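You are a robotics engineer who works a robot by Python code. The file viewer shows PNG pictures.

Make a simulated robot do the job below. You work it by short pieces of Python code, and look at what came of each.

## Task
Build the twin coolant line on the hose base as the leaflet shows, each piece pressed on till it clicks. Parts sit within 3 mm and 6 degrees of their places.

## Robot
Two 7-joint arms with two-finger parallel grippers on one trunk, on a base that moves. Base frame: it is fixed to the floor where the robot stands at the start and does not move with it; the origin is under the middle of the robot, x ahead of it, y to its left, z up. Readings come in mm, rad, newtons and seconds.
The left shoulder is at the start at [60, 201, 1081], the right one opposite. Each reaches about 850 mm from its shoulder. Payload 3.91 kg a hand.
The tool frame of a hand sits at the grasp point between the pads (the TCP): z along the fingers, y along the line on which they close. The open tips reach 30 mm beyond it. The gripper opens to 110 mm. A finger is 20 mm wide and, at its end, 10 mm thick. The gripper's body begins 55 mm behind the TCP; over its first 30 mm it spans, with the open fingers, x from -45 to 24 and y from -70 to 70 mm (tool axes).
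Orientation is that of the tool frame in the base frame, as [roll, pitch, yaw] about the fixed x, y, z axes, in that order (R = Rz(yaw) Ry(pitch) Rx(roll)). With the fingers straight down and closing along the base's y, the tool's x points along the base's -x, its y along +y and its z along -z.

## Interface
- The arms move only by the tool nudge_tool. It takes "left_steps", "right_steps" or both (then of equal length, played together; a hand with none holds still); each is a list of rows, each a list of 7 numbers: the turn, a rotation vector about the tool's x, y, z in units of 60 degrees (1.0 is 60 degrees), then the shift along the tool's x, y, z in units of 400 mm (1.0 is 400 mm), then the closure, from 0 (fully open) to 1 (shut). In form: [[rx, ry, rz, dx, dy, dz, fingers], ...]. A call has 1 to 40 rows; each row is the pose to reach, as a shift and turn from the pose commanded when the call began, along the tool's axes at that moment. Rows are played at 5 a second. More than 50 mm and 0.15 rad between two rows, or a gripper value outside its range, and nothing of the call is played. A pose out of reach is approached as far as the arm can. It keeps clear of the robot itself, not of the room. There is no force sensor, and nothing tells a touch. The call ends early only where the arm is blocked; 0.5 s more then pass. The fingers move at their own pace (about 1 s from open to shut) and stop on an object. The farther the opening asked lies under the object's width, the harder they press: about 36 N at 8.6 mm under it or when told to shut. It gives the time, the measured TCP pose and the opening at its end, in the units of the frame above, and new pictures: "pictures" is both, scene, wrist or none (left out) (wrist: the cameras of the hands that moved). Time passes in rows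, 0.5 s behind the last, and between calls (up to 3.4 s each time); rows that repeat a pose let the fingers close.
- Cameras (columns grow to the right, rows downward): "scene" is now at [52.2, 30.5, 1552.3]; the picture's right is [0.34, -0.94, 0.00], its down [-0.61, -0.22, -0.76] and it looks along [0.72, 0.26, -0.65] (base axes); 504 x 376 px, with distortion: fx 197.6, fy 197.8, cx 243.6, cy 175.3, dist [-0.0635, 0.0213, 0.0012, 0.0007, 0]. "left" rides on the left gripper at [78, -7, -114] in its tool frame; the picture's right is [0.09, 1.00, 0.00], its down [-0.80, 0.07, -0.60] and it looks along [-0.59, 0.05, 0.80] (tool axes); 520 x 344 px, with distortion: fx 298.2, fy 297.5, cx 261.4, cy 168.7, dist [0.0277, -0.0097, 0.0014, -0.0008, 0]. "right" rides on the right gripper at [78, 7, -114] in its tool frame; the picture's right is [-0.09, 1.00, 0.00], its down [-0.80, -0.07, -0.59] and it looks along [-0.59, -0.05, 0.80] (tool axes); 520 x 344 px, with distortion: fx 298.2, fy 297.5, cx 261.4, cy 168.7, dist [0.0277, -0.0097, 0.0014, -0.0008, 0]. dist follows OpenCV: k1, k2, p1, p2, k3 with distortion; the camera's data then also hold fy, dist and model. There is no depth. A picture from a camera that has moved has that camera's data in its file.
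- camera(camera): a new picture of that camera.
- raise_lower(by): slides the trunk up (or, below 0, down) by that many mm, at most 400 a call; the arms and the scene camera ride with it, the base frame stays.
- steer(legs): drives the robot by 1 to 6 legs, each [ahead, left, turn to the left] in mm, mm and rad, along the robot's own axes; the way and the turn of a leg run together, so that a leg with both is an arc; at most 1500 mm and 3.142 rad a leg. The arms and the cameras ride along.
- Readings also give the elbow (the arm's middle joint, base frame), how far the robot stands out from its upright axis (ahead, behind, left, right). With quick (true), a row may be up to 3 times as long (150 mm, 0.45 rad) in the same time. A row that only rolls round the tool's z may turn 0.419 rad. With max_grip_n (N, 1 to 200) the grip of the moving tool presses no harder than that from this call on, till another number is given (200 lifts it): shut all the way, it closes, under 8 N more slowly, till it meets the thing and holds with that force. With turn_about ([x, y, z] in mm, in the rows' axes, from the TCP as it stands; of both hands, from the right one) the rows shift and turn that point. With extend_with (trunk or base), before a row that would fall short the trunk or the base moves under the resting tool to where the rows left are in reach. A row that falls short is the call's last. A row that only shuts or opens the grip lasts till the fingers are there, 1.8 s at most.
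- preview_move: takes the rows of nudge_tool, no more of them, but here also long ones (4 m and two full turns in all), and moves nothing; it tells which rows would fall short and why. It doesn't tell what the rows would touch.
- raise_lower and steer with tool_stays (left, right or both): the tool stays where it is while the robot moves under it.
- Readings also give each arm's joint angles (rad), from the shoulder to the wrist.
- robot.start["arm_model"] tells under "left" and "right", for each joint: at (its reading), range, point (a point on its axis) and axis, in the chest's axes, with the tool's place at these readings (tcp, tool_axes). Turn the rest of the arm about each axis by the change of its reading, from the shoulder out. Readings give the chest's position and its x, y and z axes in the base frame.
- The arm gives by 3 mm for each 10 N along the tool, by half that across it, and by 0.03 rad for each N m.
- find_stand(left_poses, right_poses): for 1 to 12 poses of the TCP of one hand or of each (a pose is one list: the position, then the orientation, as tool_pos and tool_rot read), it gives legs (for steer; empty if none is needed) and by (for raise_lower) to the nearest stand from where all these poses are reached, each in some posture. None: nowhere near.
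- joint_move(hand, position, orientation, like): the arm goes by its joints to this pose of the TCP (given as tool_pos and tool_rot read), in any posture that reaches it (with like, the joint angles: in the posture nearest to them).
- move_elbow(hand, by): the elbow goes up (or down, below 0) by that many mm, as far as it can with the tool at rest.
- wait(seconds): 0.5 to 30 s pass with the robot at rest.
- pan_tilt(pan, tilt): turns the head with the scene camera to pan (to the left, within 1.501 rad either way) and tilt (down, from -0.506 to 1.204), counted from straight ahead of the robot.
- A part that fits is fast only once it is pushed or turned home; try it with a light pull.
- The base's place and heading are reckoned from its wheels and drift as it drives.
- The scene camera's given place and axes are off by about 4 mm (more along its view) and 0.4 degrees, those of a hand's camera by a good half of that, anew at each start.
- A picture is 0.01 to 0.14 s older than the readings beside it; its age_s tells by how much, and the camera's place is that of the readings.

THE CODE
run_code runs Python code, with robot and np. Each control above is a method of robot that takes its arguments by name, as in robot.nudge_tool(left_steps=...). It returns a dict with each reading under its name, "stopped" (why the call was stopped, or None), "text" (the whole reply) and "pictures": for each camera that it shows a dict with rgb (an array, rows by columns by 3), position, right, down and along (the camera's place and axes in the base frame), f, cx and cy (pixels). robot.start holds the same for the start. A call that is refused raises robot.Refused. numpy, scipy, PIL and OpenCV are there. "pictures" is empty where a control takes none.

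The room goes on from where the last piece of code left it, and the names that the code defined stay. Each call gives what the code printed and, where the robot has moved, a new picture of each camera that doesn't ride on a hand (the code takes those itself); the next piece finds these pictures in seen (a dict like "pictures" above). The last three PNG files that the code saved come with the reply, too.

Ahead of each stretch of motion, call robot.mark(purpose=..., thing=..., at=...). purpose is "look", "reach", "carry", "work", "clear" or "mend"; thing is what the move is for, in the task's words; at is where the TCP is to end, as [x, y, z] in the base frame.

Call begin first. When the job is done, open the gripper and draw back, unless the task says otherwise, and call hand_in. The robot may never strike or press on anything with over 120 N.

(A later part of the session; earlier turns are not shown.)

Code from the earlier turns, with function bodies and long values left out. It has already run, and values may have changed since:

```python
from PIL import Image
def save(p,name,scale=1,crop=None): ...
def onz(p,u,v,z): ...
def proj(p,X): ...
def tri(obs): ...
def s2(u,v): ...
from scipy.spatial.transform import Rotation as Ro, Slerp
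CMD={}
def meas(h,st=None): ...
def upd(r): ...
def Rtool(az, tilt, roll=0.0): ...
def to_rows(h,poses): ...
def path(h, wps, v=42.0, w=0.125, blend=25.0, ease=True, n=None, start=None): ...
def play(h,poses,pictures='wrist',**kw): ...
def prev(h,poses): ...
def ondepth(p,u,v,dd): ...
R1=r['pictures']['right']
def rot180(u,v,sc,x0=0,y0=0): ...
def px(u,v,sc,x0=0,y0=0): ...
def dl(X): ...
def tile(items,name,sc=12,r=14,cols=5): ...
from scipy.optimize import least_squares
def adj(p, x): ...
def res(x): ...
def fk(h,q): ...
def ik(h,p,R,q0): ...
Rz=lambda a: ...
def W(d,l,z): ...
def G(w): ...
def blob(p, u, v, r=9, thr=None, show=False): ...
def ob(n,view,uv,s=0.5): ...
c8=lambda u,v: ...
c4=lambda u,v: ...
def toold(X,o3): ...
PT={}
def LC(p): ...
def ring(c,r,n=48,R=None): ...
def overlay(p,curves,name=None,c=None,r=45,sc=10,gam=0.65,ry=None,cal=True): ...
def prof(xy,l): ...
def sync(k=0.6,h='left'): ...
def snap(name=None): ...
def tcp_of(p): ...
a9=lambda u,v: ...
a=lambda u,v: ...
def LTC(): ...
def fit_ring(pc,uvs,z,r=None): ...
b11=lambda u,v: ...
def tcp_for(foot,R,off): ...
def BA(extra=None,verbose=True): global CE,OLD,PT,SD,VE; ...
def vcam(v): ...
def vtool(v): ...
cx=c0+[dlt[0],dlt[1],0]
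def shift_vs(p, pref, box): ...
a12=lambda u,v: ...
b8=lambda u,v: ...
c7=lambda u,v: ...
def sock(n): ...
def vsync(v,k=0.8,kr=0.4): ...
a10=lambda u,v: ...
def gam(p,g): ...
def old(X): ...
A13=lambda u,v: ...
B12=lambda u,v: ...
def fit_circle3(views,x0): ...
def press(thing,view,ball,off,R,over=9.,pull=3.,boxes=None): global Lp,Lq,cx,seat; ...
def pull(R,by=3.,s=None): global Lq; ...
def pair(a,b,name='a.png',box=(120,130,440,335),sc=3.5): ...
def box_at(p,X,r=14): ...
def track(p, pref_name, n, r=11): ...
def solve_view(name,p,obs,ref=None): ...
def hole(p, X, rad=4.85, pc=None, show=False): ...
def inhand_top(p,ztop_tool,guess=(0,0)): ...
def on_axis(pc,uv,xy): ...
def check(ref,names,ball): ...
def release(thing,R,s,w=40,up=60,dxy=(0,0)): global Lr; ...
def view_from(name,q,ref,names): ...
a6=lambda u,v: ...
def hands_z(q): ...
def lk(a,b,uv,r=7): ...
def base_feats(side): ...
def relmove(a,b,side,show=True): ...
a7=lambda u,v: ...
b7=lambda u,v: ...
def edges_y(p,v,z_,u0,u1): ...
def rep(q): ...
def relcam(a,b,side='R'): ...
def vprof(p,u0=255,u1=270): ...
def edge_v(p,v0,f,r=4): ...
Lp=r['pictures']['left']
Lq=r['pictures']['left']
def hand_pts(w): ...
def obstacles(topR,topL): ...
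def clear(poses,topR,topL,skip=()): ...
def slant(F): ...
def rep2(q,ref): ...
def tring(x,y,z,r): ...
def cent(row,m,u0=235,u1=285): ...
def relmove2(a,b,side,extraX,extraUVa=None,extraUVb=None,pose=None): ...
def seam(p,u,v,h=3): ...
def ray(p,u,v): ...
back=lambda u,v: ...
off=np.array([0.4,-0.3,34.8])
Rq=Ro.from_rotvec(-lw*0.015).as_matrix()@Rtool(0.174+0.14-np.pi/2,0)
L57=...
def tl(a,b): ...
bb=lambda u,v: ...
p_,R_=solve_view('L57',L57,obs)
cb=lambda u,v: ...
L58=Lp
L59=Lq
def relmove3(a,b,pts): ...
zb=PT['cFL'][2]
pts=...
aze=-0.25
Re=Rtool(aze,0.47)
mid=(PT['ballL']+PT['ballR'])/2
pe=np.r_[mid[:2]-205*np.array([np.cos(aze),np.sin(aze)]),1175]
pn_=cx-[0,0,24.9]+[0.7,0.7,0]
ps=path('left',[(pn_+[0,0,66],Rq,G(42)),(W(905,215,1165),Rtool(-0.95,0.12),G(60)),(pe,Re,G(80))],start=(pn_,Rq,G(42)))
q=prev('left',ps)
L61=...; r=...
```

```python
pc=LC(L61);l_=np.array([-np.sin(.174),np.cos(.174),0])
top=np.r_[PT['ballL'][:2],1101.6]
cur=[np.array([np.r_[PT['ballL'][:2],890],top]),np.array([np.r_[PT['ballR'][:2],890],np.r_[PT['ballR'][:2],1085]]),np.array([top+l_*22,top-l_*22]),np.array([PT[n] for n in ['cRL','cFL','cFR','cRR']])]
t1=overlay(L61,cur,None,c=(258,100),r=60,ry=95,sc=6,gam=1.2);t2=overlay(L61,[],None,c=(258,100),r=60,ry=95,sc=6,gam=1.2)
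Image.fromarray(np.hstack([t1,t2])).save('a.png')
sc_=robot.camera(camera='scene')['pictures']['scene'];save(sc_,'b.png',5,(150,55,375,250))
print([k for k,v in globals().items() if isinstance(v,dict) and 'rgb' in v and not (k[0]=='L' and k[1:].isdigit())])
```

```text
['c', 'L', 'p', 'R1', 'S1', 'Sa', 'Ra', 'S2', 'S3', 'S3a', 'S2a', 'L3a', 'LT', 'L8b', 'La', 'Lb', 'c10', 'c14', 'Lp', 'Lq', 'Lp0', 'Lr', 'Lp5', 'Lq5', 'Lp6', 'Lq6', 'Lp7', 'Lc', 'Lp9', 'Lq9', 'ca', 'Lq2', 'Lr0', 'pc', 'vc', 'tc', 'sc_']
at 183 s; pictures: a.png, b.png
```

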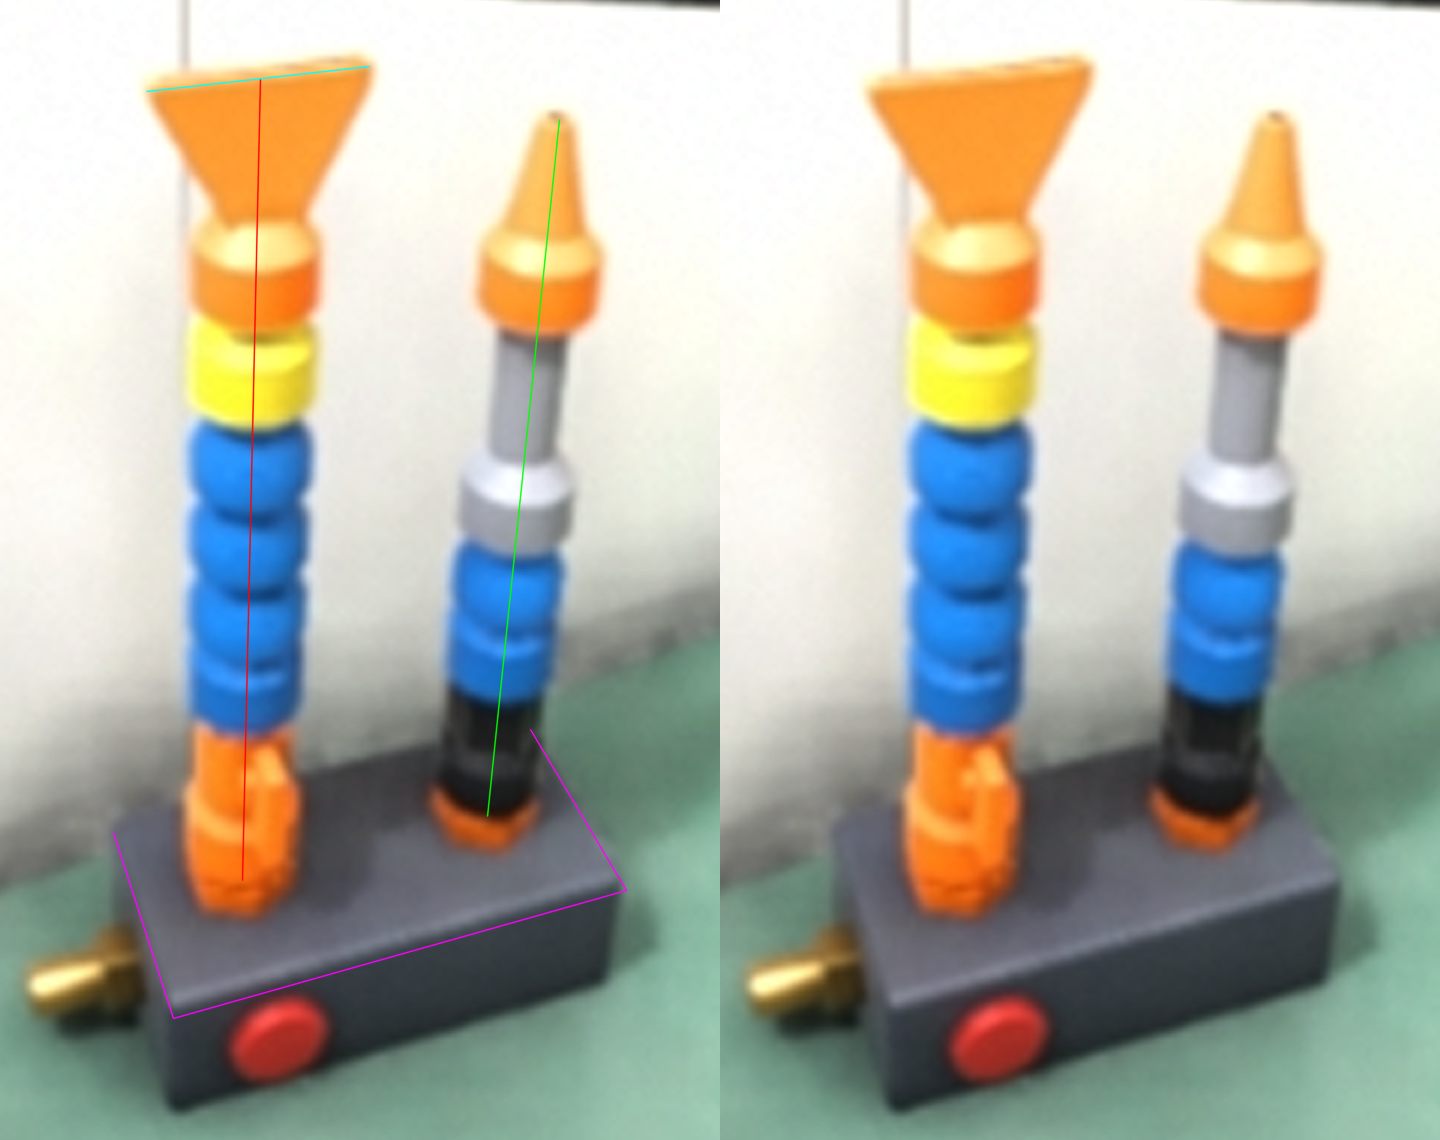

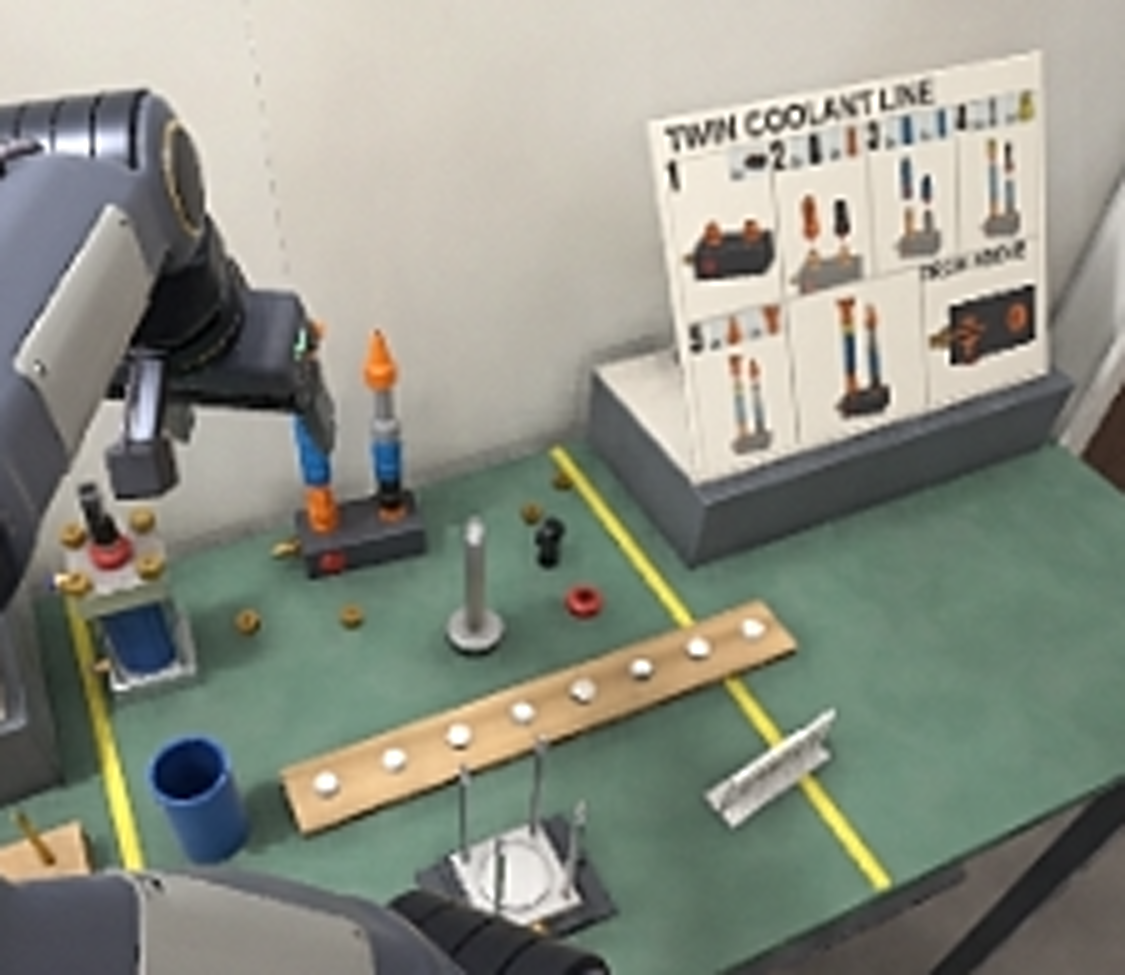

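```python
save(gam(R1,1.0),'a.png',2.6)
print(r['left_gripper_width'],r['right_gripper_width'],r['right_tool_pos'],r['left_tool_pos'])
```

```text
79.9 109.8 [149.9, -213.6, 1191.7] [685.2, 506.1, 1172.9]
at 183 s; pictures: a.png
```

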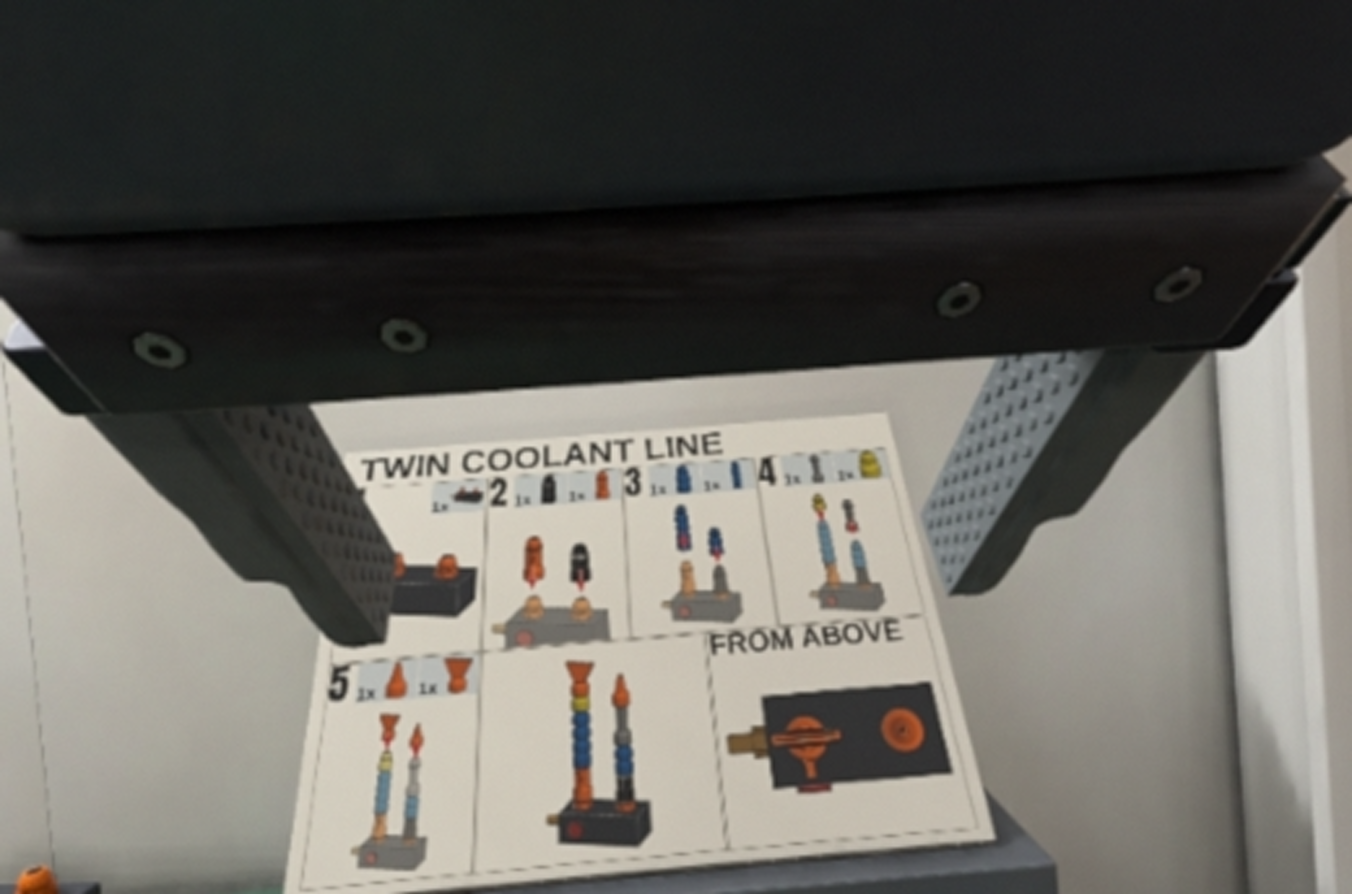

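Request:
hand_in()

```text
Handed in.
```

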